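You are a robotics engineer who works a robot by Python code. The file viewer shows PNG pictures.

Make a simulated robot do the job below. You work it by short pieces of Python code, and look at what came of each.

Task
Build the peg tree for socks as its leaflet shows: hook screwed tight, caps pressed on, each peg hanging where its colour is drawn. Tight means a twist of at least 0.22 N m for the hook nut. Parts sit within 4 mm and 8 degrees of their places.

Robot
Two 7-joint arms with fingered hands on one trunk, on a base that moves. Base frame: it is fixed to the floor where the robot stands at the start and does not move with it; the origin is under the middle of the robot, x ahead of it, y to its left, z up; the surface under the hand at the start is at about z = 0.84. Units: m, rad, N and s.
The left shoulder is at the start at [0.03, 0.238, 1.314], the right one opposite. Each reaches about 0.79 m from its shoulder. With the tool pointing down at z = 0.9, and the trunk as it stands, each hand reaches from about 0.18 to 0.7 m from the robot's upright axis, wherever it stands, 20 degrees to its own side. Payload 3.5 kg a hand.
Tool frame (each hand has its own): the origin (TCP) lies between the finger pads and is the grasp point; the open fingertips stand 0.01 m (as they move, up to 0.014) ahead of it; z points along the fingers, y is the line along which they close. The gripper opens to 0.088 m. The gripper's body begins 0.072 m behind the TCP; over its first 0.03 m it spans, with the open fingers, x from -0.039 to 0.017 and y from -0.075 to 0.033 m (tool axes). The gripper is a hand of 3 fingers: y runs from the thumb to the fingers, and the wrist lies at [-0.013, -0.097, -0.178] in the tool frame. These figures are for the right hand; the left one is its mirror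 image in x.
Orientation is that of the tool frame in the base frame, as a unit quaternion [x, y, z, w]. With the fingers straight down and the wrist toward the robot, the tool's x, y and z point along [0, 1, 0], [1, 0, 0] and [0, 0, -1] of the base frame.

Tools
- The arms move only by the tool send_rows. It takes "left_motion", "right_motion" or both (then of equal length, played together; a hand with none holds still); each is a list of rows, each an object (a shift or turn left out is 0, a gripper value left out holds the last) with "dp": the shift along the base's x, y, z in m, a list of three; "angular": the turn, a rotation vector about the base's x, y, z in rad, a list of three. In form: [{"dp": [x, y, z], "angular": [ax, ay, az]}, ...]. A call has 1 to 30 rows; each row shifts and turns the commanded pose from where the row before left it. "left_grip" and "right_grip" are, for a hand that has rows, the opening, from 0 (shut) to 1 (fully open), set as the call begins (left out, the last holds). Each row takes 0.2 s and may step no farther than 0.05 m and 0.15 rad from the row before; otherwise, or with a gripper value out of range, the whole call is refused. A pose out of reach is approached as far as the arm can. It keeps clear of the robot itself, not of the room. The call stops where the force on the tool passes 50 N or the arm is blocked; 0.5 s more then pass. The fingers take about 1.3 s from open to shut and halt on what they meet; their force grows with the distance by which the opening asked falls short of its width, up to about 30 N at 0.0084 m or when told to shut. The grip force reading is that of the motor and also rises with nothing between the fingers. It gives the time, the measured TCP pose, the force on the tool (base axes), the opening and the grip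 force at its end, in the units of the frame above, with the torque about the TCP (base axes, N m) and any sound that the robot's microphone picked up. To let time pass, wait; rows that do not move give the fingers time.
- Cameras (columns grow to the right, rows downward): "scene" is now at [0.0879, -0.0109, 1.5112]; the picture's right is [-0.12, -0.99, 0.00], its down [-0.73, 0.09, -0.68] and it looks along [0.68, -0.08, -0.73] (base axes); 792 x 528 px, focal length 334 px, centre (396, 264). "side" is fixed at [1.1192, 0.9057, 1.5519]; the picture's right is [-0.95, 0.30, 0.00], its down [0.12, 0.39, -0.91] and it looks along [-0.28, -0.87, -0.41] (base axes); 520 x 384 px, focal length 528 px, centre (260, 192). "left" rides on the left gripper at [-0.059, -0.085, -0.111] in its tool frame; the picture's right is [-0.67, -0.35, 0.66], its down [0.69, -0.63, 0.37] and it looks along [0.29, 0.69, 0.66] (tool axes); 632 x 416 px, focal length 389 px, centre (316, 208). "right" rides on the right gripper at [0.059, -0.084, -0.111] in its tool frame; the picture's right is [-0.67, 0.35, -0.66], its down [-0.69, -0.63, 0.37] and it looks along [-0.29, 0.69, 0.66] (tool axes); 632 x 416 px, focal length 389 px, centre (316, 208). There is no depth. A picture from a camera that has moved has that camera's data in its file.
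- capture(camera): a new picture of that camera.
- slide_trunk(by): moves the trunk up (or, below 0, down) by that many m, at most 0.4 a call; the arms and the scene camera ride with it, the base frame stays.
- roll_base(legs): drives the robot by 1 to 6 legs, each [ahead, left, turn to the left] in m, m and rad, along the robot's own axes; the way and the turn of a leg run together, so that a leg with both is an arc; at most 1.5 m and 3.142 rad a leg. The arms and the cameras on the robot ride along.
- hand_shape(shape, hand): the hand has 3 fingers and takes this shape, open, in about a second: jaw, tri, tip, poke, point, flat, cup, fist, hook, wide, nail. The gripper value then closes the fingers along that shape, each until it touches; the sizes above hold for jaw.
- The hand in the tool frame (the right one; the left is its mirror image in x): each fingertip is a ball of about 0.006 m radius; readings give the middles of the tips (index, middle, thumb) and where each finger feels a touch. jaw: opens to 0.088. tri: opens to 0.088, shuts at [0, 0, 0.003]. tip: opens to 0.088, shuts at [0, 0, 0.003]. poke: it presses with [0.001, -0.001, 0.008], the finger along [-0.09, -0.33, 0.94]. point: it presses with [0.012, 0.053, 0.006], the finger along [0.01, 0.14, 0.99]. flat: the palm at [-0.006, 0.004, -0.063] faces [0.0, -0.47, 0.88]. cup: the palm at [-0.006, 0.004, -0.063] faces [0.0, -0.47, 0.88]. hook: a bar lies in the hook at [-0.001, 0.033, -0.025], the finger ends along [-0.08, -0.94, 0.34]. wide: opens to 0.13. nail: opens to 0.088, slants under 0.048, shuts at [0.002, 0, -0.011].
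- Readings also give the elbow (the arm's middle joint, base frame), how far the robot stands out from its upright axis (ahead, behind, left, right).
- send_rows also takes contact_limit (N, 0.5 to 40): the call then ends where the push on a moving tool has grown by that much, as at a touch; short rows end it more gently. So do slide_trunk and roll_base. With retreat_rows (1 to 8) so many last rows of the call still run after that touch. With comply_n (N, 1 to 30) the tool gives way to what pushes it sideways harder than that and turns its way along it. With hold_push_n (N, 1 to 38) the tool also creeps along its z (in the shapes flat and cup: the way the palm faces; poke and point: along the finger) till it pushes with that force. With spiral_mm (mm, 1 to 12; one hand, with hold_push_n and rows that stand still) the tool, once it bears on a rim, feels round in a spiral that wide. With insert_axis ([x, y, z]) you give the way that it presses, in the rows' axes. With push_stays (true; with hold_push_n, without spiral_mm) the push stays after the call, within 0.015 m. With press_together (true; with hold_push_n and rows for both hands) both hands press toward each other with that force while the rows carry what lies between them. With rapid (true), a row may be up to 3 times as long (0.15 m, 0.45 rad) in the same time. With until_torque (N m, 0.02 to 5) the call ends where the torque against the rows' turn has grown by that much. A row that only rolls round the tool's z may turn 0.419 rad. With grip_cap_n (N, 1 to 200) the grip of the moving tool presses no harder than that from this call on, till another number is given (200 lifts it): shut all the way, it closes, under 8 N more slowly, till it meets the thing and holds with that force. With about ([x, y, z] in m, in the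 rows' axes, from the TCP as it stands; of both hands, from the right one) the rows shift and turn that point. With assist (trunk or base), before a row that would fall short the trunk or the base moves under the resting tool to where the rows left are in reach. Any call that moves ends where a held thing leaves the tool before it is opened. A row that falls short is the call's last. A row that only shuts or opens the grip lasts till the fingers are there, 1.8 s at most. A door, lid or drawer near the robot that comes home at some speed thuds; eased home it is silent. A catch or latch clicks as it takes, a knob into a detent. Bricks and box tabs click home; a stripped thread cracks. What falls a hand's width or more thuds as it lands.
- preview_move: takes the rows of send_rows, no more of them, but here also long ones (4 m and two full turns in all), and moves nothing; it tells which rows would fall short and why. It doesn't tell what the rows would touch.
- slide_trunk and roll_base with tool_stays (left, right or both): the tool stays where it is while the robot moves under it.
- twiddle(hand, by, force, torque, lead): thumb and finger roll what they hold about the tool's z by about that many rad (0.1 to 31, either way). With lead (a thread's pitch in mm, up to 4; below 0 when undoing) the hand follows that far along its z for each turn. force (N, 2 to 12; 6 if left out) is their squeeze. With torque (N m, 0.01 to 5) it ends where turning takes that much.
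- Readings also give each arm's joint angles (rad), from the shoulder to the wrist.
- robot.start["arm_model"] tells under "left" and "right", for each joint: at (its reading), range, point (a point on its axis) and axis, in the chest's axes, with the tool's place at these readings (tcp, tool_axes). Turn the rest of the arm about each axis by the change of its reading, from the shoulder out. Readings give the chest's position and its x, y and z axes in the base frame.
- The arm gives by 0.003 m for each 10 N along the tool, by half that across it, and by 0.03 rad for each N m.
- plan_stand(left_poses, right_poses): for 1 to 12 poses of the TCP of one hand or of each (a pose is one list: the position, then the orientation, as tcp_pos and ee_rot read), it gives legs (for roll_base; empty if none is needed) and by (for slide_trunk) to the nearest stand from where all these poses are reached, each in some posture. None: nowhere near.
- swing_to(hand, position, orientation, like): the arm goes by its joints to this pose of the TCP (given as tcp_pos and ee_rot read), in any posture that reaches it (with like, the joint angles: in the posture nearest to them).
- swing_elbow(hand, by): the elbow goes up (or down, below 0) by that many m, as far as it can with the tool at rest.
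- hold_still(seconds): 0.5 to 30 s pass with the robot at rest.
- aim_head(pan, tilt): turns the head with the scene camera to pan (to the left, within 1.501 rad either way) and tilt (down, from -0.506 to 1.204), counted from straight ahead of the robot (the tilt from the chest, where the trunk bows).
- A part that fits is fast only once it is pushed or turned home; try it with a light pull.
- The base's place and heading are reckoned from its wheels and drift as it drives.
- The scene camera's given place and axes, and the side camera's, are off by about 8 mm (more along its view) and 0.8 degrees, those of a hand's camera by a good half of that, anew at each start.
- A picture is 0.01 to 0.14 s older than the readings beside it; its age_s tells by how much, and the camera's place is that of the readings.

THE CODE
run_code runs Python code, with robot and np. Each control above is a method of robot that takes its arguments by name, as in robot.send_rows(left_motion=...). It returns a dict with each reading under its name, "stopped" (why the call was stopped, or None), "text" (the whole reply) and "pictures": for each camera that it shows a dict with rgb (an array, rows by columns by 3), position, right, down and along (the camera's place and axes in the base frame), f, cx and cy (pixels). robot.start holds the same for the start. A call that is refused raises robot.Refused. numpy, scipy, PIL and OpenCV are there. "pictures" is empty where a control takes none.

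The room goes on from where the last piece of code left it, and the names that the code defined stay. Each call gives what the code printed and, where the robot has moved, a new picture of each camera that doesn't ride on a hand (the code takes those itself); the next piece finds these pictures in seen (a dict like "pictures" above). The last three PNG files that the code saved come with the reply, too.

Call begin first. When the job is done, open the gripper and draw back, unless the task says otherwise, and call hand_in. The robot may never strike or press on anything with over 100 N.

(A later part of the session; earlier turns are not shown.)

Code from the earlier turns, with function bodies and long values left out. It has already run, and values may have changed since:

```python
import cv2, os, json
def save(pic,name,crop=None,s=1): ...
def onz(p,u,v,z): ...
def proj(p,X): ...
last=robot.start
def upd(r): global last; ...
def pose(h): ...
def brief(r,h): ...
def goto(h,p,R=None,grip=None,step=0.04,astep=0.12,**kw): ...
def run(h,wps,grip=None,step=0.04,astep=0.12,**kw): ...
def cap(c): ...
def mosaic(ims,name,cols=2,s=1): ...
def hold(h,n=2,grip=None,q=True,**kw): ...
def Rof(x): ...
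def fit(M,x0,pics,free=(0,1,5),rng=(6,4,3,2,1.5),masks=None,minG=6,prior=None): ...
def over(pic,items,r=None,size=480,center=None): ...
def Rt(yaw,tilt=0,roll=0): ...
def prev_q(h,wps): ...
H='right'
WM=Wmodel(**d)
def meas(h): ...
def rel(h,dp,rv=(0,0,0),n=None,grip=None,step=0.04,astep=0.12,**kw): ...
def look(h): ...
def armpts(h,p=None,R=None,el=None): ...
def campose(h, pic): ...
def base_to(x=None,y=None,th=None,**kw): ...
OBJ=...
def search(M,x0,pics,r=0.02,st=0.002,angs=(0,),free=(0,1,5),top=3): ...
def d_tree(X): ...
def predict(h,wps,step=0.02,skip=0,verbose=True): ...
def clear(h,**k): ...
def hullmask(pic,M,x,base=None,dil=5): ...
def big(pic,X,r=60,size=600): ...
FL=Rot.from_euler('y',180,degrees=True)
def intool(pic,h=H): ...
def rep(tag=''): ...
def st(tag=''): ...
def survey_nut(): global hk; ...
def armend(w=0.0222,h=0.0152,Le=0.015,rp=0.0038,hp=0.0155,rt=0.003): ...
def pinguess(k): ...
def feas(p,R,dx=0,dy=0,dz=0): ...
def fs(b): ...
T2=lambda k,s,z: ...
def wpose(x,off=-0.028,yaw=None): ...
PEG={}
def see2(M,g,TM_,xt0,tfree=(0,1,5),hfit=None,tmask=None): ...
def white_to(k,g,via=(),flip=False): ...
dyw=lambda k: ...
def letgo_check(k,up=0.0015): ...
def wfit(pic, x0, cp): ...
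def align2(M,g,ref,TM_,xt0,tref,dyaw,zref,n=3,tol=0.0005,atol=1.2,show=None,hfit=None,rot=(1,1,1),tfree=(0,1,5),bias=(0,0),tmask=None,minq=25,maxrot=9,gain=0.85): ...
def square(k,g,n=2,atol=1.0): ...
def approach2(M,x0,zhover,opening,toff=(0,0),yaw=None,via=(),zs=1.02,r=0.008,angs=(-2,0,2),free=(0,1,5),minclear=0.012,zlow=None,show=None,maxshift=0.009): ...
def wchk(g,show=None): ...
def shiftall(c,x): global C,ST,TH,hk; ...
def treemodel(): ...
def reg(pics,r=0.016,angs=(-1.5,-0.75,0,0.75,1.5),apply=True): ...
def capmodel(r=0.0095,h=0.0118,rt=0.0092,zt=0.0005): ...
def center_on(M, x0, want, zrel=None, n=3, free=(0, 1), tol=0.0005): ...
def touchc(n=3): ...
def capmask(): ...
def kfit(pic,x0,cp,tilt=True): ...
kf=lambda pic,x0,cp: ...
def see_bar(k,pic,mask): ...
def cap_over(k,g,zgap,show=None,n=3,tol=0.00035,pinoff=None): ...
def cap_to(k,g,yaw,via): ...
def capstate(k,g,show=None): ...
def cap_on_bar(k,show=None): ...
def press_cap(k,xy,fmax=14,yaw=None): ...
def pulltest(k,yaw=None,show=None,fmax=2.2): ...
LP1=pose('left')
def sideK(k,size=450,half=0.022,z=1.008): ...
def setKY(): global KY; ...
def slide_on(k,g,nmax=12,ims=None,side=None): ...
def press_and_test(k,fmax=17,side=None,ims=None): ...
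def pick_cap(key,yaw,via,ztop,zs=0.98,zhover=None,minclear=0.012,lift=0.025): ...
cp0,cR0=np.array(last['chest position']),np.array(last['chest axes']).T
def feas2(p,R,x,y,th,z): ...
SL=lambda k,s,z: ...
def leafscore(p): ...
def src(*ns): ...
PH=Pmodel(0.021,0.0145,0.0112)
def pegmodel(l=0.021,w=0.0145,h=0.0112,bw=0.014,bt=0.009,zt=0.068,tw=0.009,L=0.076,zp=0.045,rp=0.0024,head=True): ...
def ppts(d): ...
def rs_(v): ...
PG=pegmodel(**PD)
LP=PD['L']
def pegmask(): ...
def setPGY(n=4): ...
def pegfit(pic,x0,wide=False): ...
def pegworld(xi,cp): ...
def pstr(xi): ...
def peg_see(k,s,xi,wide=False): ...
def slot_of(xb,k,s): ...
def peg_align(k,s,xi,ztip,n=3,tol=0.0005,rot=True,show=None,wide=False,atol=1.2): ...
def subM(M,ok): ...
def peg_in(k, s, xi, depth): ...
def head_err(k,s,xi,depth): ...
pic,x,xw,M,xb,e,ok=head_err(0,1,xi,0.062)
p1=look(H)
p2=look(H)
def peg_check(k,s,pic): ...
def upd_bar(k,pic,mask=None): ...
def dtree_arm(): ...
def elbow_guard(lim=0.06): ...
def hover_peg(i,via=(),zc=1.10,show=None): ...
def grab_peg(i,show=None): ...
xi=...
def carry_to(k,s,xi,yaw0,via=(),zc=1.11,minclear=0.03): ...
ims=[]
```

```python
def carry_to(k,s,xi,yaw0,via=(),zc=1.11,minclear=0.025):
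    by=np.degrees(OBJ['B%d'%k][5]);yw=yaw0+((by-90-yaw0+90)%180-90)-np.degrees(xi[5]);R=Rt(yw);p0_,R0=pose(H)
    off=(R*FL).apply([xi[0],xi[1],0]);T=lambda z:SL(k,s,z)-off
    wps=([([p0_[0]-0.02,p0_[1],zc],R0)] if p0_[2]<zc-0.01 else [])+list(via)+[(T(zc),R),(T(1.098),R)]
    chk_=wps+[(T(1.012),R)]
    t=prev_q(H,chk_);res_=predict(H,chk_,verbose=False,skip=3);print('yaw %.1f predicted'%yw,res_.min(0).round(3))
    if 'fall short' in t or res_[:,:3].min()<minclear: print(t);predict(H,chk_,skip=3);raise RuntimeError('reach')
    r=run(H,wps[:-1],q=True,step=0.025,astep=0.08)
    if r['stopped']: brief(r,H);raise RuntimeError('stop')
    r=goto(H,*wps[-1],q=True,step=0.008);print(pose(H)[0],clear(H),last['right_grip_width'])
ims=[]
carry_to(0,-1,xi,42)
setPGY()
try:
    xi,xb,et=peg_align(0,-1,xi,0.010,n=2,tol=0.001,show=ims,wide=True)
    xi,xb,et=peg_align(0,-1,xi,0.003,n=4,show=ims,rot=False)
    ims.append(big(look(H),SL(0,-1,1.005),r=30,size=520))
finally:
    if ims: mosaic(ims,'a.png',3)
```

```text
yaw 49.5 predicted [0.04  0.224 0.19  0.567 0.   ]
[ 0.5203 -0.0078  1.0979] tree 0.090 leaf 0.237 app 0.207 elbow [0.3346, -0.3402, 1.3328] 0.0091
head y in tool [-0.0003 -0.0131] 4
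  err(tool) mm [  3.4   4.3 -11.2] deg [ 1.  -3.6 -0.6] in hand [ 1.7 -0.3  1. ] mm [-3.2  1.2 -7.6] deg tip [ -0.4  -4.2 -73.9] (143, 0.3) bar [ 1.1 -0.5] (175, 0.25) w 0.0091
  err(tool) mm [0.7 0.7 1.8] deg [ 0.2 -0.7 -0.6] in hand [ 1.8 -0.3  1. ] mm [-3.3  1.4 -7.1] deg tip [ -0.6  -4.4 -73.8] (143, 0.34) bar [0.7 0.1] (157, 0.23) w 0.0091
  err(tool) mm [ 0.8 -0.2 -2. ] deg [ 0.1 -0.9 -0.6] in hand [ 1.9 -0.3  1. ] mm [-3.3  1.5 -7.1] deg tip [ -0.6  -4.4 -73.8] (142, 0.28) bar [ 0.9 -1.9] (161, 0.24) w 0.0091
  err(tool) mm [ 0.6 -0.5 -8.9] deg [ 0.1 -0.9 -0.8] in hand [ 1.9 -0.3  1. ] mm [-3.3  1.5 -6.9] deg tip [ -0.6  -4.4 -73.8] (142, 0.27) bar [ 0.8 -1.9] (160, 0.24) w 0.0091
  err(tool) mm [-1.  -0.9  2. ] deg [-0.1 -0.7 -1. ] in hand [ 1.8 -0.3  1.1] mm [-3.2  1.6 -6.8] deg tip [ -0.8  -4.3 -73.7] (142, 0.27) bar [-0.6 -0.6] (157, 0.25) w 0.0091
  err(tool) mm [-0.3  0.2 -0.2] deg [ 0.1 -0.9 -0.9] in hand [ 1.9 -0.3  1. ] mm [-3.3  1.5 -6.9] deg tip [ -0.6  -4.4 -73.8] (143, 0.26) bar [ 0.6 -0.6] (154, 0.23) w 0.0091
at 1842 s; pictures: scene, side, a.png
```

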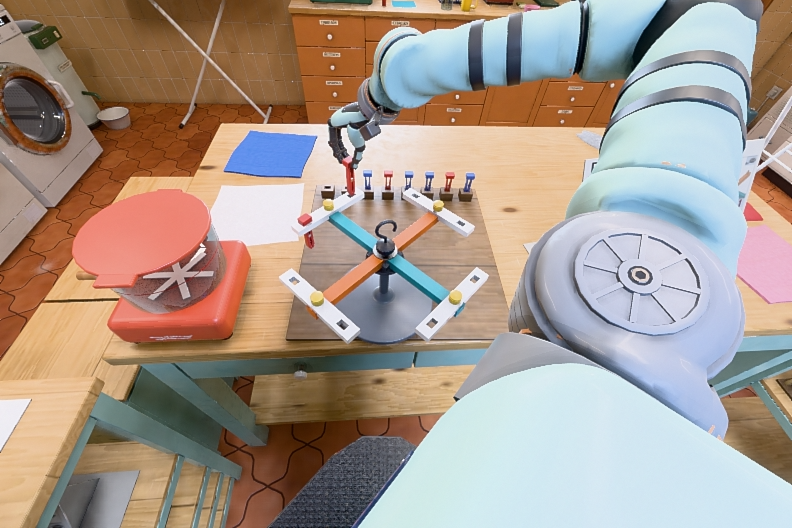

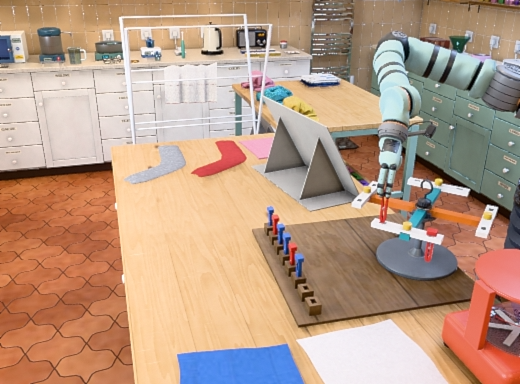

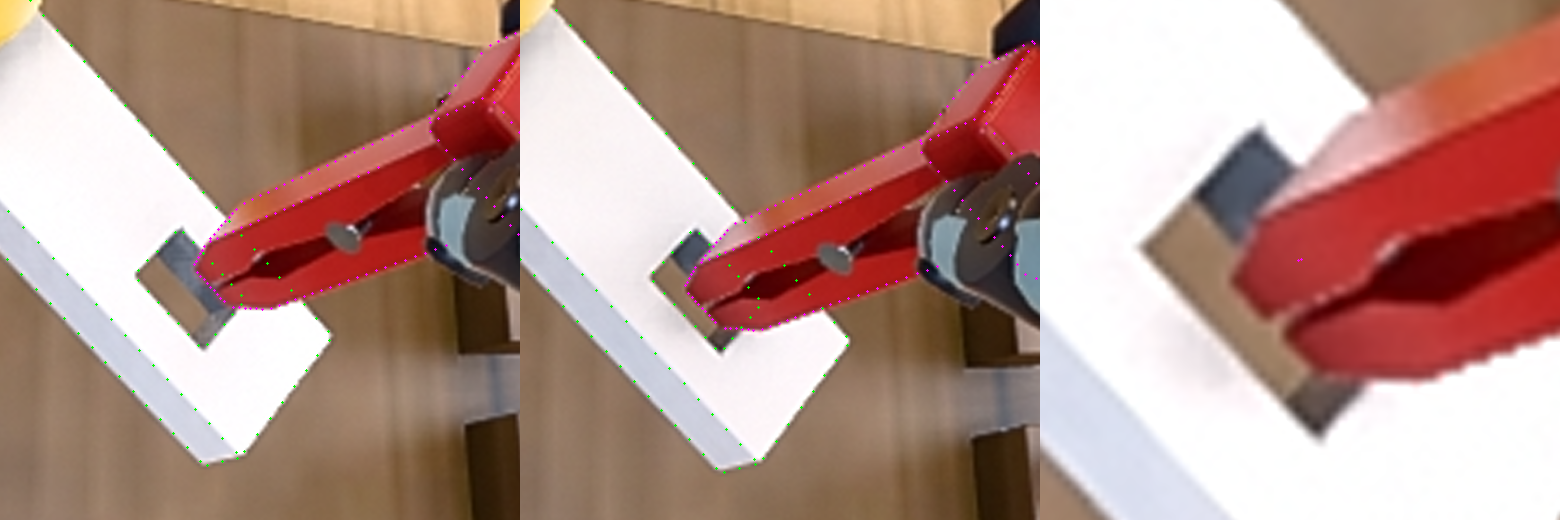

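```python
def insert_peg(k,s,xi,show=None,ybias=-0.0004):
    zb=OBJ['B%d'%k][2];dep=lambda:zb-(pose(H)[0][2]+xi[2]-LP);z_in=xi[2]
    for j,dz in enumerate((0.006,0.007)):
        b=(pose(H)[1]*FL).apply([0,ybias,0])*[1,1,0] if j==0 else np.zeros(3)
        r=rel(H,b+[0,0,-dz],step=0.002,q=True,contact_limit=1.5)
        pic,cp,x,q,xw,M=peg_in(k,s,xi,dep());print('  depth %.1f'%(dep()*1000),pstr(x),q,r['right_force'],r['stopped'] or '',r.get('sound',''))
        if show is not None and j==1: show.append(over(pic,[(M,xw)],size=520,r=60,center=SL(k,s,1.02)))
        if r['stopped'] or x[2]-z_in>0.0018 or np.degrees(np.abs(x[3:5]-xi[3:5])).max()>4:
            mosaic([pic,over(pic,[(M,xw)],size=520,r=60,center=SL(k,s,1.02))],'err.png',2);raise RuntimeError('entry')
        xi=x
    for it in range(7):
        pic,x,xw,M,xb,e,ok=head_err(k,s,xi,dep())
        if not ok or x[2]-z_in>0.0025:
            mosaic([pic,over(pic,[(M,xw),(WM,xb)],size=520,r=70,center=SL(k,s,1.015))],'err.png',2);raise RuntimeError('check')
        xi=x
        if e[2]>-0.0030: break
        dz=min(0.015,-e[2]-0.005) if e[2]<-0.008 else -e[2]-0.002
        r=rel(H,[e[0]*0.6,e[1]*0.6,-dz],step=0.002 if dz>0.005 else 0.001,q=True,contact_limit=1.3)
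        if r['stopped']:
            brief(r,H)
            if e[2]+dz<-0.006: raise RuntimeError('touch')
            pic,x,xw,M,xb,e,ok=head_err(k,s,xi,dep());break
    if show is not None: show.append(over(pic,[(M,xw),(WM,xb)],size=520,r=70,center=SL(k,s,1.015)))
    return xi,e
def release_peg(k,s,show=None):
    r=hold(H,3,0.30);print('open',r['right_grip_width'],r.get('right_touch'),r.get('sound',''))
    r=rel(H,[0,0,0.028],step=0.005,q=True,contact_limit=2)
    if r['stopped']: brief(r,H);raise RuntimeError('lift')
    p2=look(H);im=peg_check(k,s,p2);upd_bar(k,p2)
    if show is not None: show.append(cv2.resize(im,(520,520)))
ims=[]
try:
    xi,e=insert_peg(0,-1,xi,show=ims)
    if e[2]>-0.004: release_peg(0,-1,show=ims)
finally:
    if ims: mosaic(ims,'a.png',3)
```

```text
depth 3.9 in hand [ 1.6 -0.3  1.2] mm [-5.4  2.4 -7.3] deg tip [ -2.5  -7.  -73.4] (124, 0.16) [0.2, -0.4, 0.6]  
  depth 9.4 in hand [ 1.5 -0.3  1.3] mm [-6.9  2.9 -7.8] deg tip [ -3.4  -8.8 -73. ] (109, 0.21) [0.6, -0.4, -0.1]  
  depth 9.3 head err(tool) [ -0.5  -1.8 -55.4] in hand [ 1.5 -0.3  1.3] mm [-6.9  3.  -7.6] deg tip [ -3.5  -8.8 -73. ] (110, 0.22) bar [ 1.6 -0.6] 0.1 (145, 0.23) [0.1, 0.3, 0.3] 
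  depth 24.6 head err(tool) [ -1.1  -0.9 -39.7] in hand [ 1.9 -0.3  1.1] mm [-6.3  2.7 -6.7] deg tip [ -2.6  -8.1 -73.3] (87, 0.25) bar [ 0.3 -1.6] 0.0 (145, 0.24) [0.6, -0.1, 0.0] 
  depth 40.4 head err(tool) [  0.6  -0.9 -23. ] in hand [ 1.7 -0.3  1.1] mm [-6.3  2.7 -7.6] deg tip [ -2.9  -8.1 -73.4] (62, 0.22) bar [ 1.3 -0.8] -0.0 (136, 0.24) [-0.5, -0.1, -0.1] 
  depth 54.1 head err(tool) [-0.2  0.4 -9.6] in hand [ 1.7 -0.3  1.2] mm [-6.3  2.7 -8.7] deg tip [ -3.1  -8.  -73.3] (55, 0.22) bar [ 1.1 -1.3] 0.1 (138, 0.23) [0.1, 0.7, 0.0] 
  depth 58.9 head err(tool) [-1.2 -0.4 -4.4] in hand [ 2.  -0.3  1.1] mm [-6.3  2.7 -5.6] deg tip [ -2.3  -8.2 -73.4] (54, 0.24) bar [ 0.2 -0.7] 0.6 (120, 0.24) [0.7, 0.2, -0.1] 
  depth 60.9 head err(tool) [-0.5  0.7 -3.2] in hand [ 2.1 -0.3  1. ] mm [-6.3  2.7 -5.9] deg tip [ -2.3  -8.2 -73.4] (53, 0.3) bar [-1.2 -0.4] 0.7 (115, 0.24) [0.1, -0.1, -0.2] 
  depth 62.0 head err(tool) [-0.7 -0.3 -0.9] in hand [ 1.9 -0.3  1. ] mm [-6.3  2.7 -6.8] deg tip [ -2.6  -8.1 -73.4] (43, 0.24) bar [-0.1 -0.6] 0.4 (118, 0.23) [0.4, -0.1, 0.1] 
open 0.0267 None 
peg head off (bar axes) mm [-1.  -0.3  0. ] turn 1.0 (47, 0.15) bar [ 0.7 -0.5] 0.7 (126, 0.27)
at 1859 s; pictures: scene, side, a.png
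```

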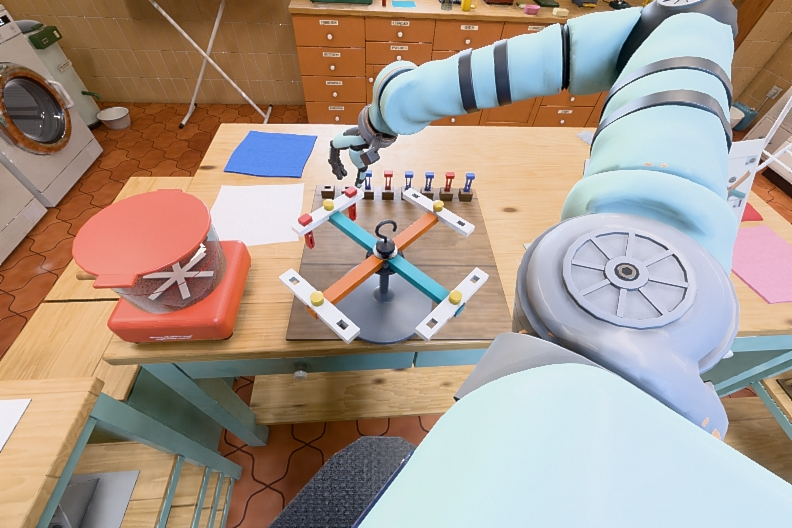

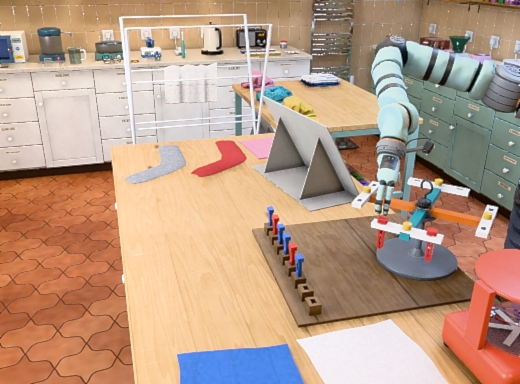

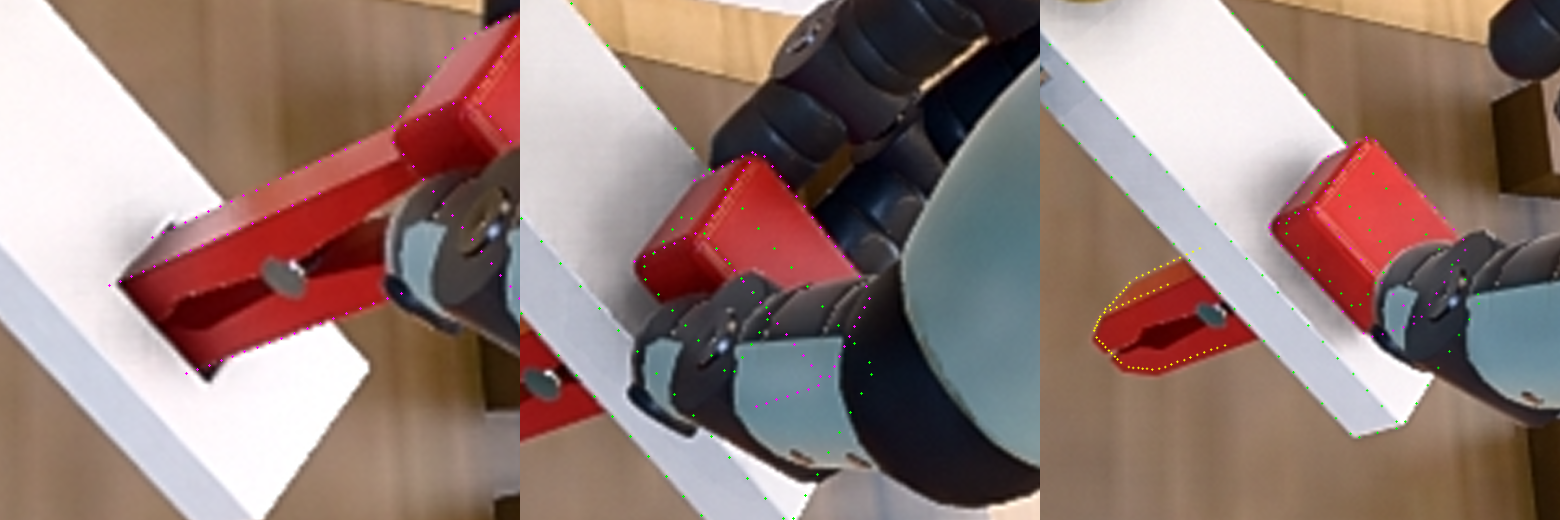

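```python
PD=dict(bw=0.0131,bt=0.008,zt=0.0686,tw=0.0079,L=0.076);PG=pegmodel(**PD);LP=PD['L']
print(LP1,cp0,cR0)
print({k:v for k,v in last.items() if k not in('pictures','text')})
for (x,z) in ((-0.099,1.23),(-0.15,1.3),(-0.2,1.3),(-0.2,1.36),(-0.25,1.3),(-0.25,1.36),(-0.30,1.30),(-0.3,1.35)):
    row=[]
    for k,s,yw in ((2,1,42),(2,-1,42),(1,1,132),(1,-1,132),(3,1,132),(3,-1,132),(3,1,-48),(3,-1,-48)):
        m=[feas2(SL(k,s,zz),Rt(yw),x,-0.03,0.74,z) for zz in (1.012,1.11)]
        row.append('%.2f'%min(a[0] for a in m) if all(m) else ' -- ')
    print(x,z,row)
```

```text
(array([0.0143, 0.3446, 1.222 ]), Rotation.from_matrix(array([[-0.4237,  0.9058, -0.0044],
                            [ 0.9058,  0.4237,  0.0005],
                            [ 0.0023, -0.0038, -1.    ]]))) [-0.2611 -0.0632  1.2894] [[ 0.9048 -0.4254  0.0217]
 [ 0.4253  0.905   0.0099]
 [-0.0239  0.0003  0.9997]]
{'stopped': None, 'clock': 1858.7, 'left_tcp_pos': [0.0295, 0.4247, 1.163], 'left_ee_rot': [0.406, 0.914, -0.002, -0.001], 'left_force': [-0.5, -0.3, 1.1], 'left_mean force': [0.26, 0.16, 0.16], 'left_ft_torque': [0.02, 0.03, 0.01], 'left_grip_width': 0.0068, 'left_gripper_force': 0.0, 'left_shape': 'jaw', 'left_fingertips': [[-0.0048, 0.0098, 0.0044], [0.0088, 0.0098, 0.0042], [-0.0004, -0.0113, 0.0027]], 'left_joint angles': [1.306, 1.599, -0.867, 2.368, 1.836, -1.625, 1.649], 'left_elbow': [-0.3256, 0.4475, 1.3132], 'right_tcp_pos': [0.5202, -0.0076, 1.0418], 'right_ee_rot': [0.35, 0.936, 0.016, 0.018], 'right_force': [-0.6, -0.2, -0.1], 'right_mean force': [0.66, -0.05, -0.39], 'right_ft_torque': [-0.02, -0.06, 0.02], 'right_grip_width': 0.0267, 'right_gripper_force': 0.1, 'right_shape': 'jaw', 'right_fingertips': [[0.0051, 0.0186, 0.0035], [-0.0087, 0.0189, 0.0029], [0.0002, -0.02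, 0.0023]], 'right_joint angles': [1.494, 1.735, -1.702, 1.977, 1.422, -0.681, 0.859], 'right_elbow': [0.3425, -0.3354, 1.3224], "right joints allow a turn about the tool's z of": [1.571, 0.0], 'trunk travel left (down, up)': [-0.308, 0.147], 'robot x, y, heading': [-0.0992, -0.0316, 0.737], 'stands out': [0.526, 0.253, 0.575, 0.592], 'chest position': [-0.1049, -0.0398, 1.232], 'chest axes': [[0.738, 0.672, -0.0606], [-0.6732, 0.7394, 0.0004], [0.045, 0.0405, 0.9982]], 'head pan, tilt': [-0.85, 0.85]}
-0.099 1.23 [' -- ', ' -- ', '0.07', '0.41', ' -- ', ' -- ', '0.08', '0.02']
-0.15 1.3 [' -- ', ' -- ', '0.24', '0.50', '0.03', '0.02', '0.28', '0.17']
-0.2 1.3 ['0.14', ' -- ', '0.40', '0.50', ' -- ', ' -- ', '0.46', '0.33']
-0.2 1.36 ['0.16', ' -- ', '0.46', '0.65', ' -- ', '0.09', '0.46', '0.32']
-0.25 1.3 ['0.33', '0.02', '0.38', '0.49', ' -- ', ' -- ', '0.65', '0.50']
-0.25 1.36 ['0.36', '0.04', '0.57', '0.62', ' -- ', ' -- ', '0.70', '0.49']
-0.3 1.3 ['0.53', '0.19', '0.36', '0.34', ' -- ', ' -- ', '0.77', '0.67']
-0.3 1.35 ['0.54', '0.21', '0.49', '0.47', ' -- ', ' -- ', '0.61', '0.67']
at 1859 s; pictures: none, as the robot has not moved
```

```python
r=rel(H,[0,0,0.06],step=0.02,q=True)
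r=upd(robot.aim_head(pan=1.5,tilt=0.5));s1=cap('scene')
r=upd(robot.aim_head(pan=-1.5,tilt=0.5));s2=cap('scene')
r=upd(robot.aim_head(pan=-0.85,tilt=0.85))
im=s1['rgb'].copy()
for X in ([-0.53,0.45,1.43],[-0.53,0.45,0],[-0.3,0.3,0],[-0.6,0.2,0],[-0.8,0.3,0]):
    uv=proj(s1,np.array(X));print(X,uv.round(),(np.array(X)-s1['position'])@s1['along']);cv2.circle(im,(int(uv[0]),int(uv[1])),4,(255,0,255),-1)
mosaic([im,s2],'a.png',2)
```

```text
[-0.53, 0.45, 1.43] [354. 109.] 0.49581219000000004
[-0.53, 0.45, 0] [403. 551.] 1.18535819
[-0.3, 0.3, 0] [435. 662.] 0.95501519
[-0.6, 0.2, 0] [338. 612.] 1.0574051899999999
[-0.8, 0.3, 0] [320. 537.] 1.23731519
at 1867 s; pictures: scene, side, a.png
```

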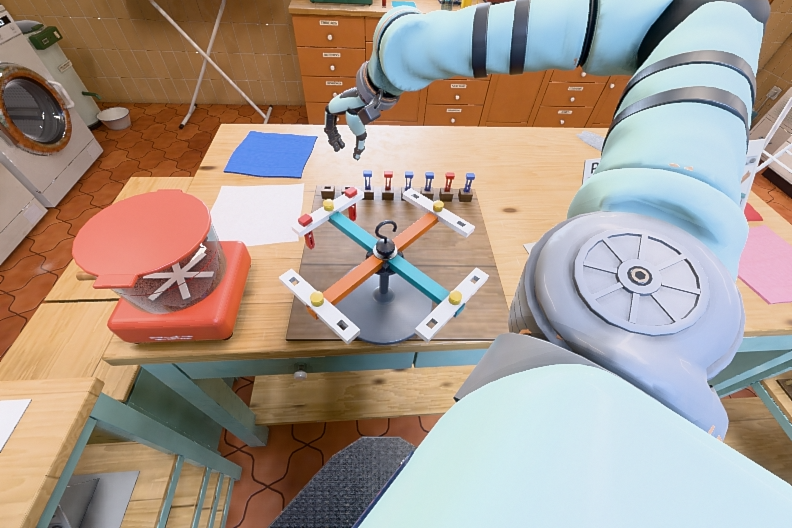

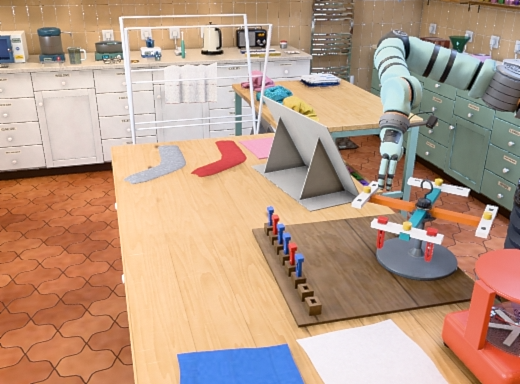

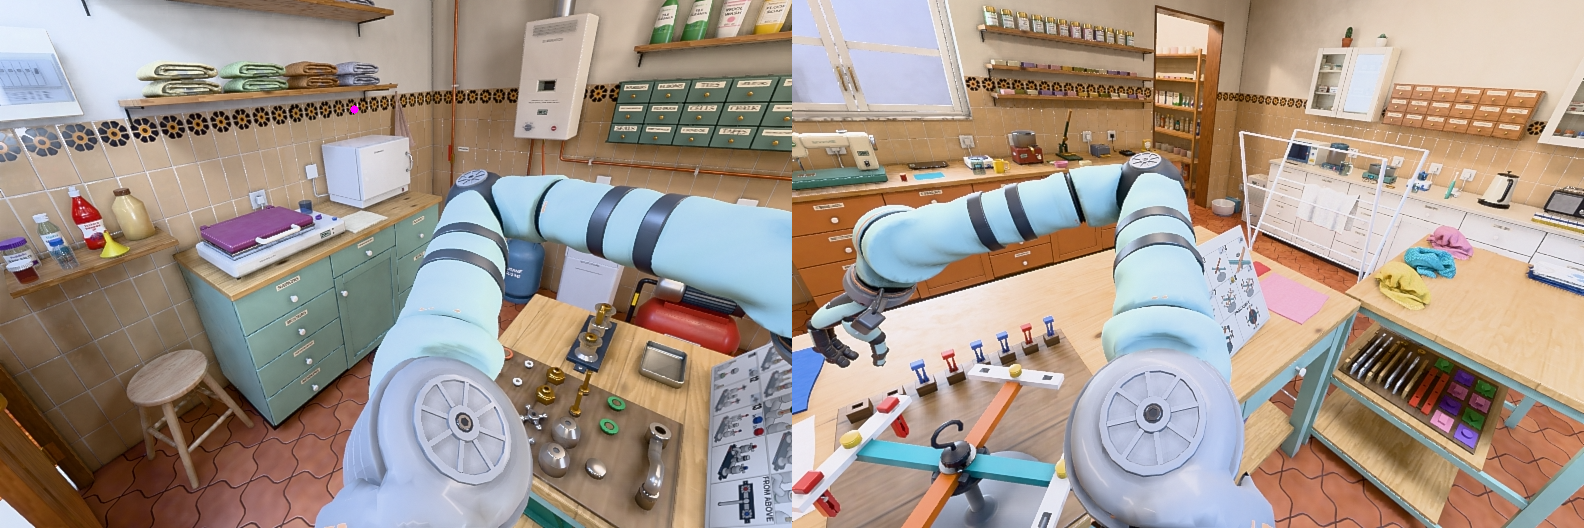

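```python
print([onz(s1,u,v,0.84).round(2) for u,v in ((535,495),(505,345),(535,295))])
ims=[]
try:
    hover_peg(3,show=ims)
    xi=grab_peg(3,show=ims)
finally:
    if ims: mosaic(ims,'a.png',3)
```

```text
[array([-0.18,  0.42,  0.84]), array([-0.36,  0.74,  0.84]), array([-0.37,  1.  ,  0.84])]
predicted [0.051 0.2   0.209 0.54  0.   ] [0.094 0.212 0.209 0.54  0.   ]
seen [ 0.7012 -0.0993  0.9248] 87.7 (50, 0.19) shift mm [1.7 1.6] tree 0.069 leaf 0.207 app 0.265 elbow [0.3896, -0.2509, 1.2645]
colour [254 113 108]
   in tool [-1.1 -3.7 13.9] (49, 0.21)
   in tool [-1.7 -2.9 13.4] (48, 0.19)
   in tool [-1.6 -3.3 -0.6] (53, 0.22)
right pos [ 0.7051 -0.0987  0.9252] rpy [ 0.1 -0.1 -2.4] F [0.1, 0.4, 1.7] T [-0.01, -0.02, -0.01] w 0.0099 gf 5.2 stop None
[[0.0052, 0.0066, 0.0034], [-0.0082, 0.006, 0.0031], [0.0, -0.0093, 0.0032]] tree 0.053 leaf 0.201 app 0.264 elbow [0.3932, -0.2399, 1.2439]
head y in tool [-0.0017 -0.013 ] 4
in hand [ 1.9 -1.7  0.8] mm [-3.  -0.   0.1] deg tip [  2.   -5.7 -75.1] (139, 0.26) 0.0083
at 1885 s; pictures: scene, side, a.png
```

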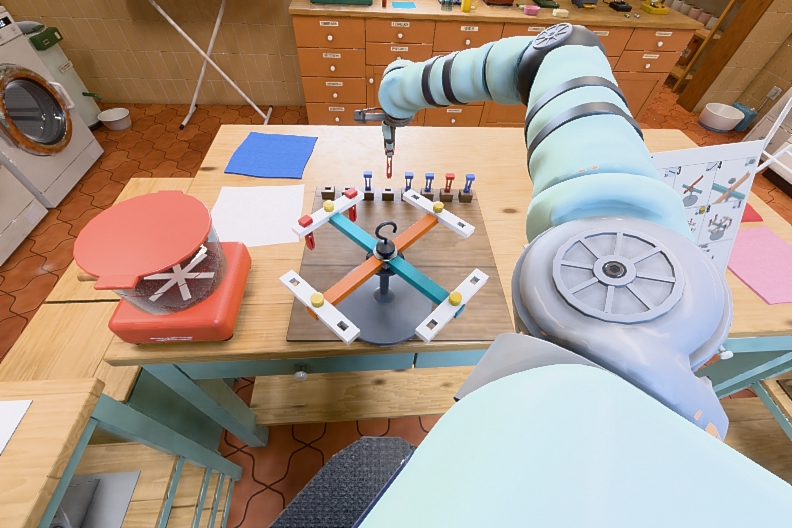

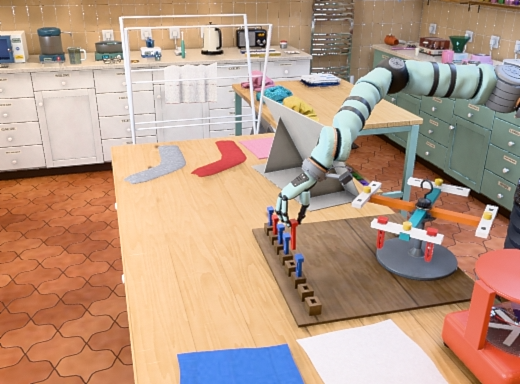

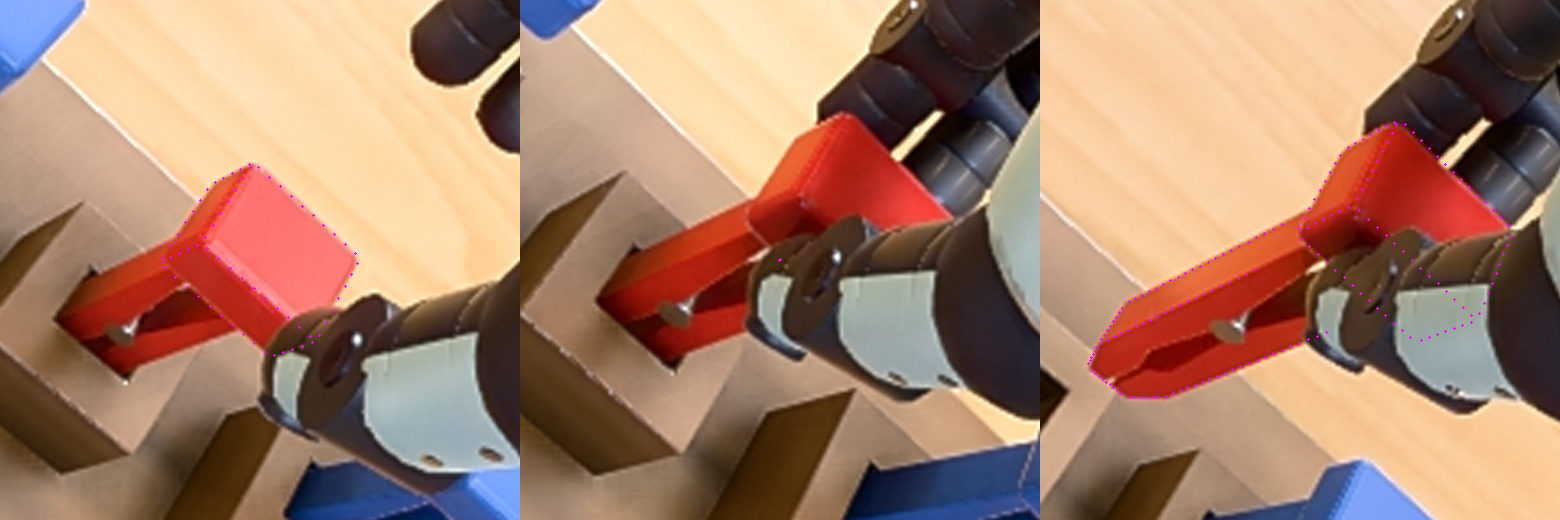

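```python
def to_rear(x=-0.32,zch=1.345):
    p0_,R0=pose(H)
    wps=[([p0_[0]-0.02,p0_[1],1.11],R0),([0.60,-0.14,1.11],Rt(20))]
    t=prev_q(H,wps);res_=predict(H,wps,verbose=False,skip=2);print('predicted',res_.min(0).round(3))
    if 'fall short' in t or res_[:,:3].min()<0.035: print(t);predict(H,wps);raise RuntimeError('reach')
    r=run(H,wps,q=True,step=0.025,astep=0.08)
    if r['stopped']: brief(r,H);raise RuntimeError('stop')
    r=upd(robot.slide_trunk(by=float(zch-last['chest position'][2])));print('trunk',r['chest position'],r['stopped'],r['right_tcp_pos'],r['right_grip_width'])
    if r['stopped'] or r['right_tcp_pos'][2]<1.18: raise RuntimeError('trunk')
    r=base_to(x,-0.03);print(r['right_grip_width'],r.get('sound',''))
    if r['stopped']: raise RuntimeError('base')
def reg_held(xi,r=0.012):
    pic=look(H);cp=campose(H,pic);xi,q=pegfit(pic,xi,True);print(pstr(xi),q)
    pic['mask']=hullmask(pic,PG,pegworld(xi,cp),base=np.minimum(pegmask(),pic['mask']),dil=3)
    return xi,pic
to_rear()
xi,pic=reg_held(xi)
save(pic,'a.png',s=1.5)
for s in (1,-1):
    wps=[(SL(2,s,1.2),Rt(42)),(SL(2,s,1.10),Rt(42)),(SL(2,s,1.012),Rt(42))]
    predict(H,wps,skip=3);print(prev_q(H,wps))
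```

```text
predicted [0.108 0.22  0.273 0.634 0.   ]
trunk [-0.1171, -0.0525, 1.3428] None [0.6021, -0.1408, 1.2208] 0.0099
base [-0.3149, -0.033, 0.743] None [-0.1936, 0.4249, 1.2737] [0.3794, -0.1371, 1.2228]
0.0099 
in hand [ 1.  -1.7  0.8] mm [-3.5 -1.1 -1.5] deg tip [  2.4  -6.3 -75. ] (141, 0.25)
  to [ 0.304 -0.201  1.2  ] tree 0.215 (3) leaf 0.297 app 0.374 margin 0.39 err 0.0000 elbow [ 0.01 -0.42  1.48]
  to [ 0.304 -0.201  1.1  ] tree 0.128 (3) leaf 0.250 app 0.377 margin 0.42 err 0.0000 elbow [ 0.05 -0.41  1.45]
  to [ 0.304 -0.201  1.012] tree 0.041 (3) leaf 0.224 app 0.368 margin 0.60 err 0.0002 elbow [ 0.08 -0.39  1.4 ]
every row is in reach
right fingertips at the last pose, as now bent (base frame): [[0.308, -0.191, 1.007], [0.317, -0.202, 1.008], [0.292, -0.21, 1.008]]
  to [ 0.23 -0.12  1.2 ] tree 0.211 (3) leaf 0.334 app 0.353 margin 0.25 err 0.0000 elbow [ 0.01 -0.42  1.48]
  to [ 0.23 -0.12  1.1 ] tree 0.128 (3) leaf 0.355 app 0.319 margin 0.25 err 0.0000 elbow [ 0.06 -0.4   1.45]
  to [ 0.23  -0.12   1.012] tree 0.041 (3) leaf 0.330 app 0.308 margin 0.31 err 0.0000 elbow [ 0.09 -0.39  1.39]
every row is in reach
right fingertips at the last pose, as now bent (base frame): [[0.234, -0.109, 1.007], [0.243, -0.12, 1.008], [0.219, -0.128, 1.008]]
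at 1893 s; pictures: scene, side, a.png
```

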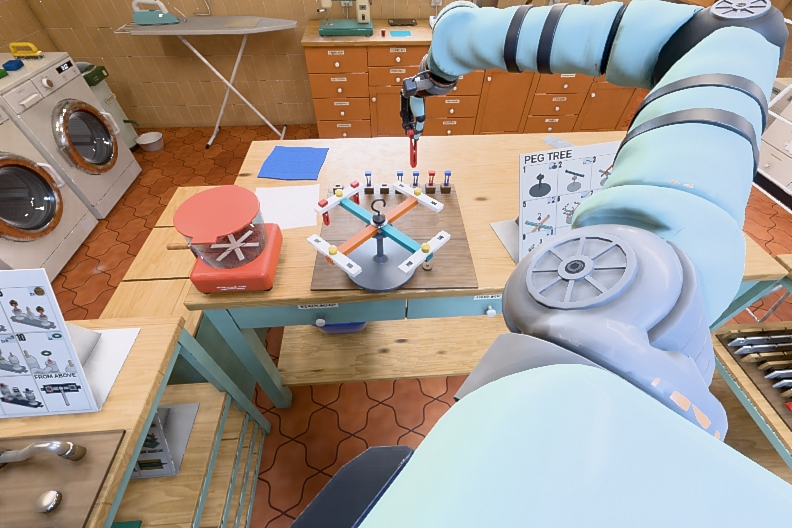

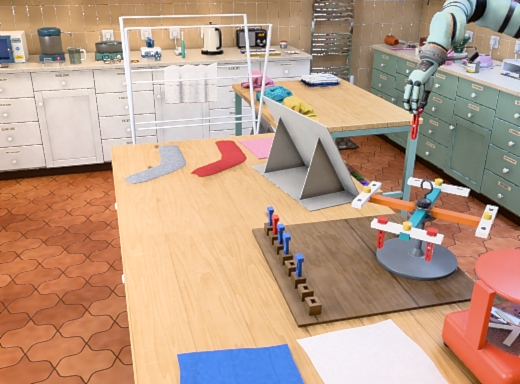

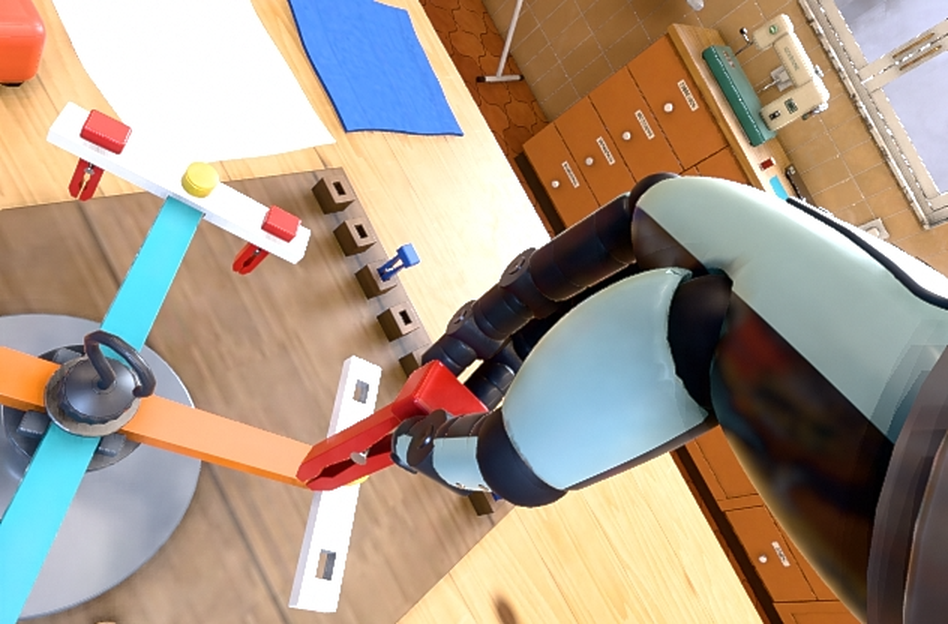

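```python
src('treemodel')
r=run(H,[([0.27,-0.16,1.20],Rt(42)),([0.25,-0.14,1.16],Rt(42))],q=True,step=0.025,astep=0.08);rep()
xi,pic2=reg_held(xi)
ims=reg([pic,pic2])
mosaic(ims,'a.png',2,s=1.4)
```

```text
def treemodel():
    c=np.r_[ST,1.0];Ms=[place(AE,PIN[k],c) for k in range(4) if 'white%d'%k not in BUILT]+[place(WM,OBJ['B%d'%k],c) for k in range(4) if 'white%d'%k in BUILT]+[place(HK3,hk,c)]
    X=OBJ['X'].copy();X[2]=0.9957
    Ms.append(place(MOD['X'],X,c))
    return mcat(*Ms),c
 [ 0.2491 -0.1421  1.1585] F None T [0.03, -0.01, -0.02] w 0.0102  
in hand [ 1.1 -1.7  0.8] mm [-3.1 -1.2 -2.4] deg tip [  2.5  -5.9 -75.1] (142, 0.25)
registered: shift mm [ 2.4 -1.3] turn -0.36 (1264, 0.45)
at 1895 s; pictures: scene, side, a.png
```

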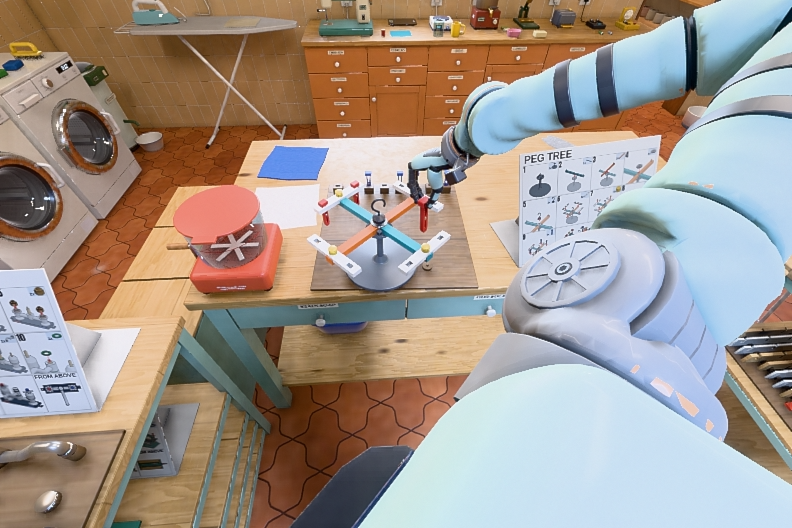

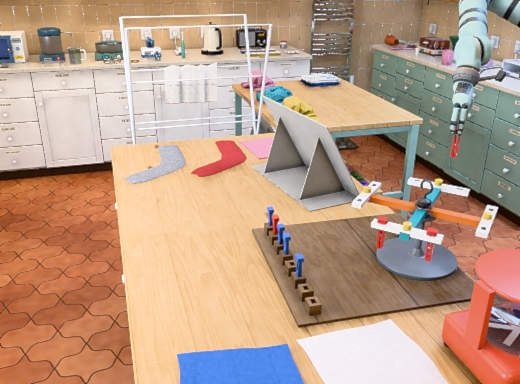

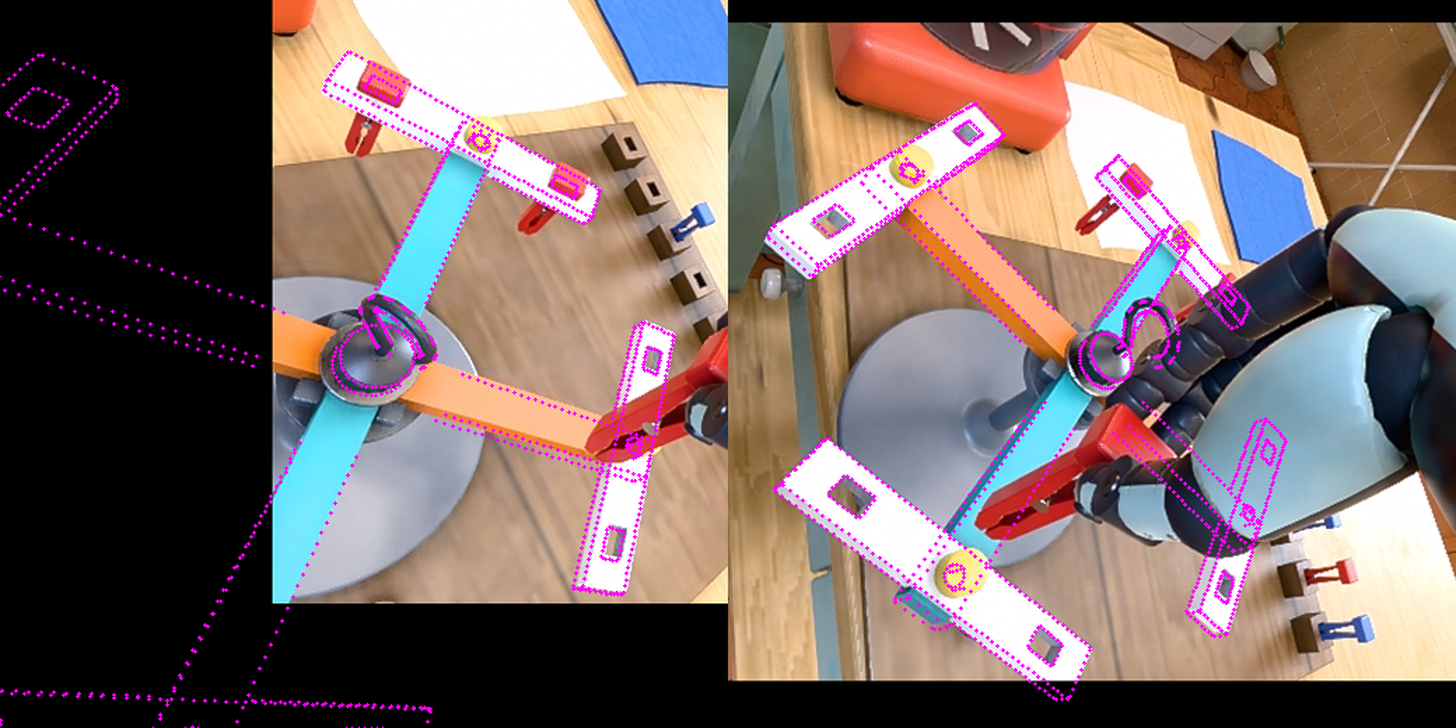

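```python
upd_bar(2,pic2)
ims=[]
carry_to(2,-1,xi,42)
setPGY()
try:
    xi,xb,et=peg_align(2,-1,xi,0.010,n=2,tol=0.001,show=ims,wide=True)
    xi,xb,et=peg_align(2,-1,xi,0.003,n=4,show=ims,rot=False)
    ims.append(big(look(H),SL(2,-1,1.005),r=30,size=520))
finally:
    if ims: mosaic(ims,'a.png',3)
```

```text
yaw 44.5 predicted [0.04  0.33  0.305 0.294 0.   ]
[ 0.2343 -0.1188  1.0983] tree 0.091 leaf 0.353 app 0.316 elbow [0.0611, -0.402, 1.4458] 0.0099
head y in tool [-0.002  -0.0135] 4
  err(tool) mm [-2.8  3.  -9.3] deg [ 2.5 -1.3 -2.5] in hand [ 1.5 -2.   0.9] mm [-2.7 -0.5  0. ] deg tip [  2.1  -5.6 -75. ] (139, 0.29) bar [ 0.1 -1. ] (135, 0.25) w 0.0093
  err(tool) mm [ 1.5 -0.2  0. ] deg [ 0.  -0.   1.8] in hand [ 1.4 -2.   0.8] mm [-2.3 -0.5 -2.1] deg tip [  1.9  -5.1 -75.2] (142, 0.24) bar [-1.  -0.7] (121, 0.23) w 0.0088
  err(tool) mm [ 0.9 -0.3 -1.3] deg [-0.6 -0.1  0.4] in hand [ 1.4 -2.   0.7] mm [-2.3 -0.4 -2.2] deg tip [  1.9  -5.1 -75.3] (140, 0.23) bar [ 0.2 -0.5] (123, 0.23) w 0.0087
  err(tool) mm [ 0.5 -1.1 -8.3] deg [-0.7  0.4 -0.7] in hand [ 1.6 -2.   0.7] mm [-2.  -0.6 -1.1] deg tip [  2.4  -4.6 -75.2] (143, 0.27) bar [ 0.1 -0.5] (125, 0.24) w 0.0085
  err(tool) mm [-0.   1.1  0.4] deg [-0.7  0.4 -1. ] in hand [ 1.6 -2.   0.7] mm [-1.9 -0.6 -0.7] deg tip [  2.3  -4.6 -75.2] (143, 0.26) bar [0.5 1.4] (114, 0.23) w 0.0085
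  err(tool) mm [0.1 0.5 0.2] deg [-0.8  0.4 -1.2] in hand [ 1.6 -2.   0.7] mm [-1.9 -0.5 -0.6] deg tip [  2.3  -4.5 -75.3] (141, 0.26) bar [0.4 1.5] (109, 0.24) w 0.0085
at 1903 s; pictures: scene, side, a.png
```

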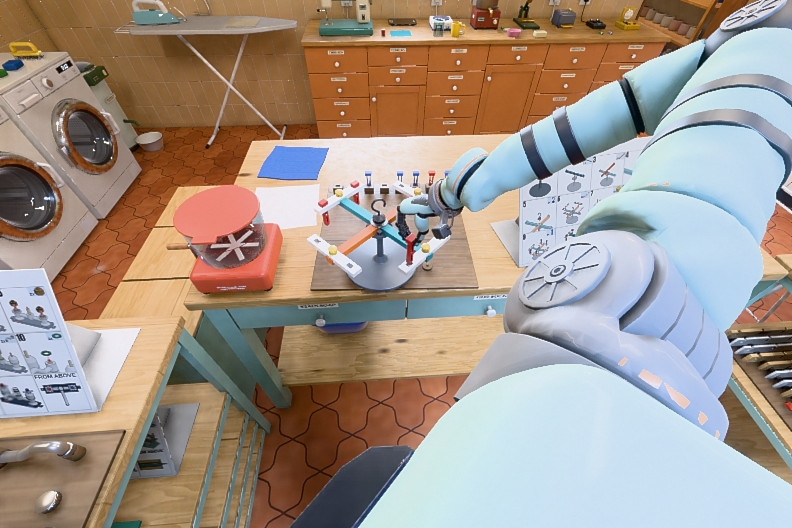

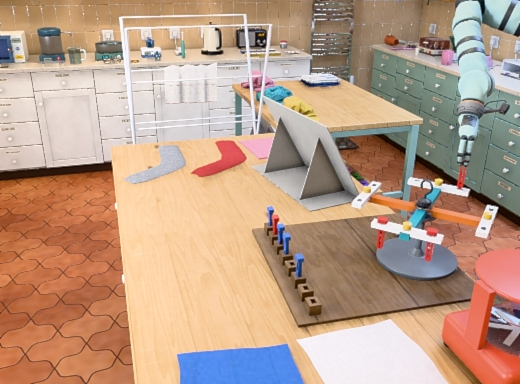

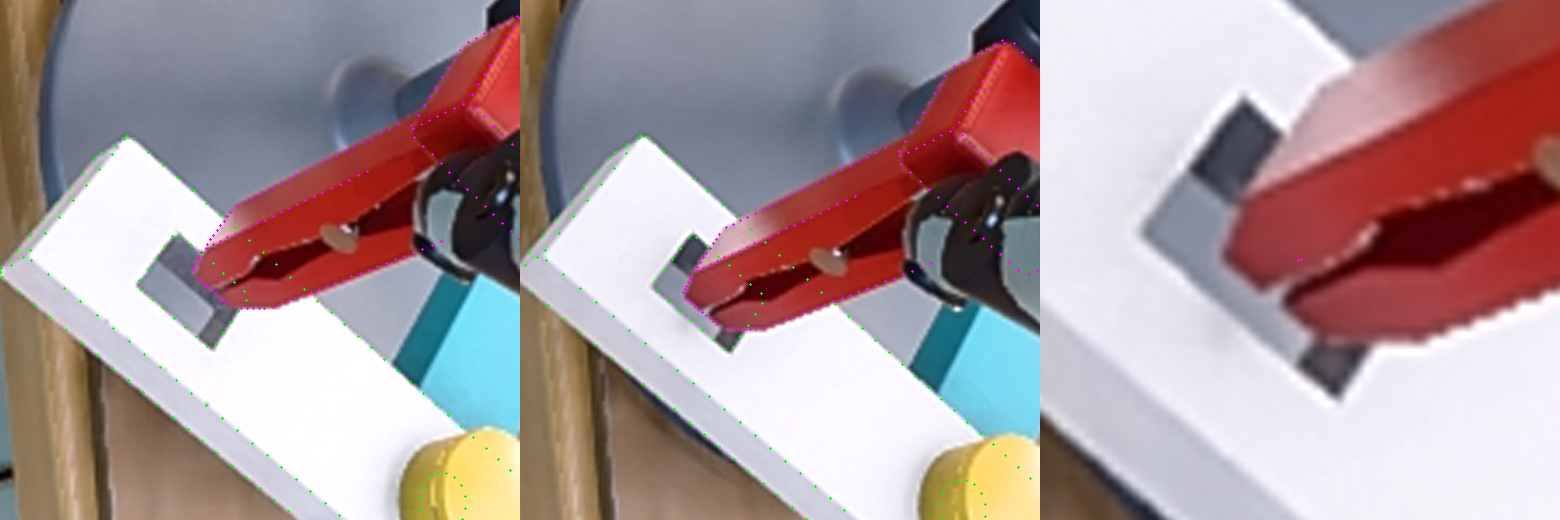

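```python
ims=[]
try:
    xi,e=insert_peg(2,-1,xi,show=ims,ybias=0.0)
    if e[2]>-0.004: release_peg(2,-1,show=ims)
finally:
    if ims: mosaic(ims,'a.png',3)
```

```text
depth 3.5 in hand [ 1.6 -2.   0.7] mm [-2.6 -0.2 -0.5] deg tip [  1.9  -5.4 -75.2] (122, 0.26) [-0.8, -0.3, 0.3]  
  depth 10.0 in hand [ 1.7 -2.   0.9] mm [-4.7  2.   0. ] deg tip [ -1.   -8.2 -74.8] (102, 0.19) [0.3, 0.2, -1.2]  
  depth 9.8 head err(tool) [  0.   -0.8 -54.5] in hand [ 1.6 -2.   0.9] mm [-4.6  1.8 -0.1] deg tip [ -0.8  -8.1 -74.8] (102, 0.2) bar [-0.7 -0.9] -1.1 (101, 0.24) [-0.9, -0.1, -0.3] 
  depth 25.0 head err(tool) [  0.    0.1 -39.8] in hand [ 1.7 -2.   1. ] mm [-4.3  1.8 -0.4] deg tip [ -0.7  -7.7 -74.8] (82, 0.26) bar [ 0.5 -0.2] -1.8 (85, 0.22) [0.2, -0.5, 0.3] 
  depth 41.7 head err(tool) [  0.9  -0.4 -23.8] in hand [ 1.7 -2.   0.9] mm [-4.3  1.8  1.3] deg tip [ -0.5  -7.8 -74.9] (54, 0.35) bar [ 0.3 -1.2] -2.5 (82, 0.24) [0.3, -1.0, 0.2] 
  depth 55.4 head err(tool) [  0.3   0.6 -10.2] in hand [ 1.6 -2.   0.9] mm [-4.3  1.8 -1.4] deg tip [ -0.8  -7.7 -74.8] (54, 0.38) bar [ 0.6 -0.2] -2.6 (69, 0.24) [-0.5, -0.3, 0.0] 
  depth 59.9 head err(tool) [-0.3 -0.4 -3.3] in hand [ 1.7 -2.   0.9] mm [-4.3  1.8  2.2] deg tip [ -0.4  -7.8 -74.9] (49, 0.25) bar [ 0.6 -0.5] -2.8 (55, 0.15) [0.4, -0.5, 0.2] 
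  depth 60.9 head err(tool) [ 0.4 -0.1 -3. ] in hand [ 1.7 -2.   0.9] mm [-4.3  1.8  0.8] deg tip [ -0.6  -7.8 -74.8] (49, 0.36) bar [-0.7 -1.5] -3.0 (53, 0.21) [-0.3, -1.4, -0.8] 
open 0.0281 None 
peg head off (bar axes) mm [-0.3 -0.5  0. ] turn 5.5 (46, 0.14) bar [ 0.1 -0.6] -2.9 (92, 0.24)
at 1919 s; pictures: scene, side, a.png
```

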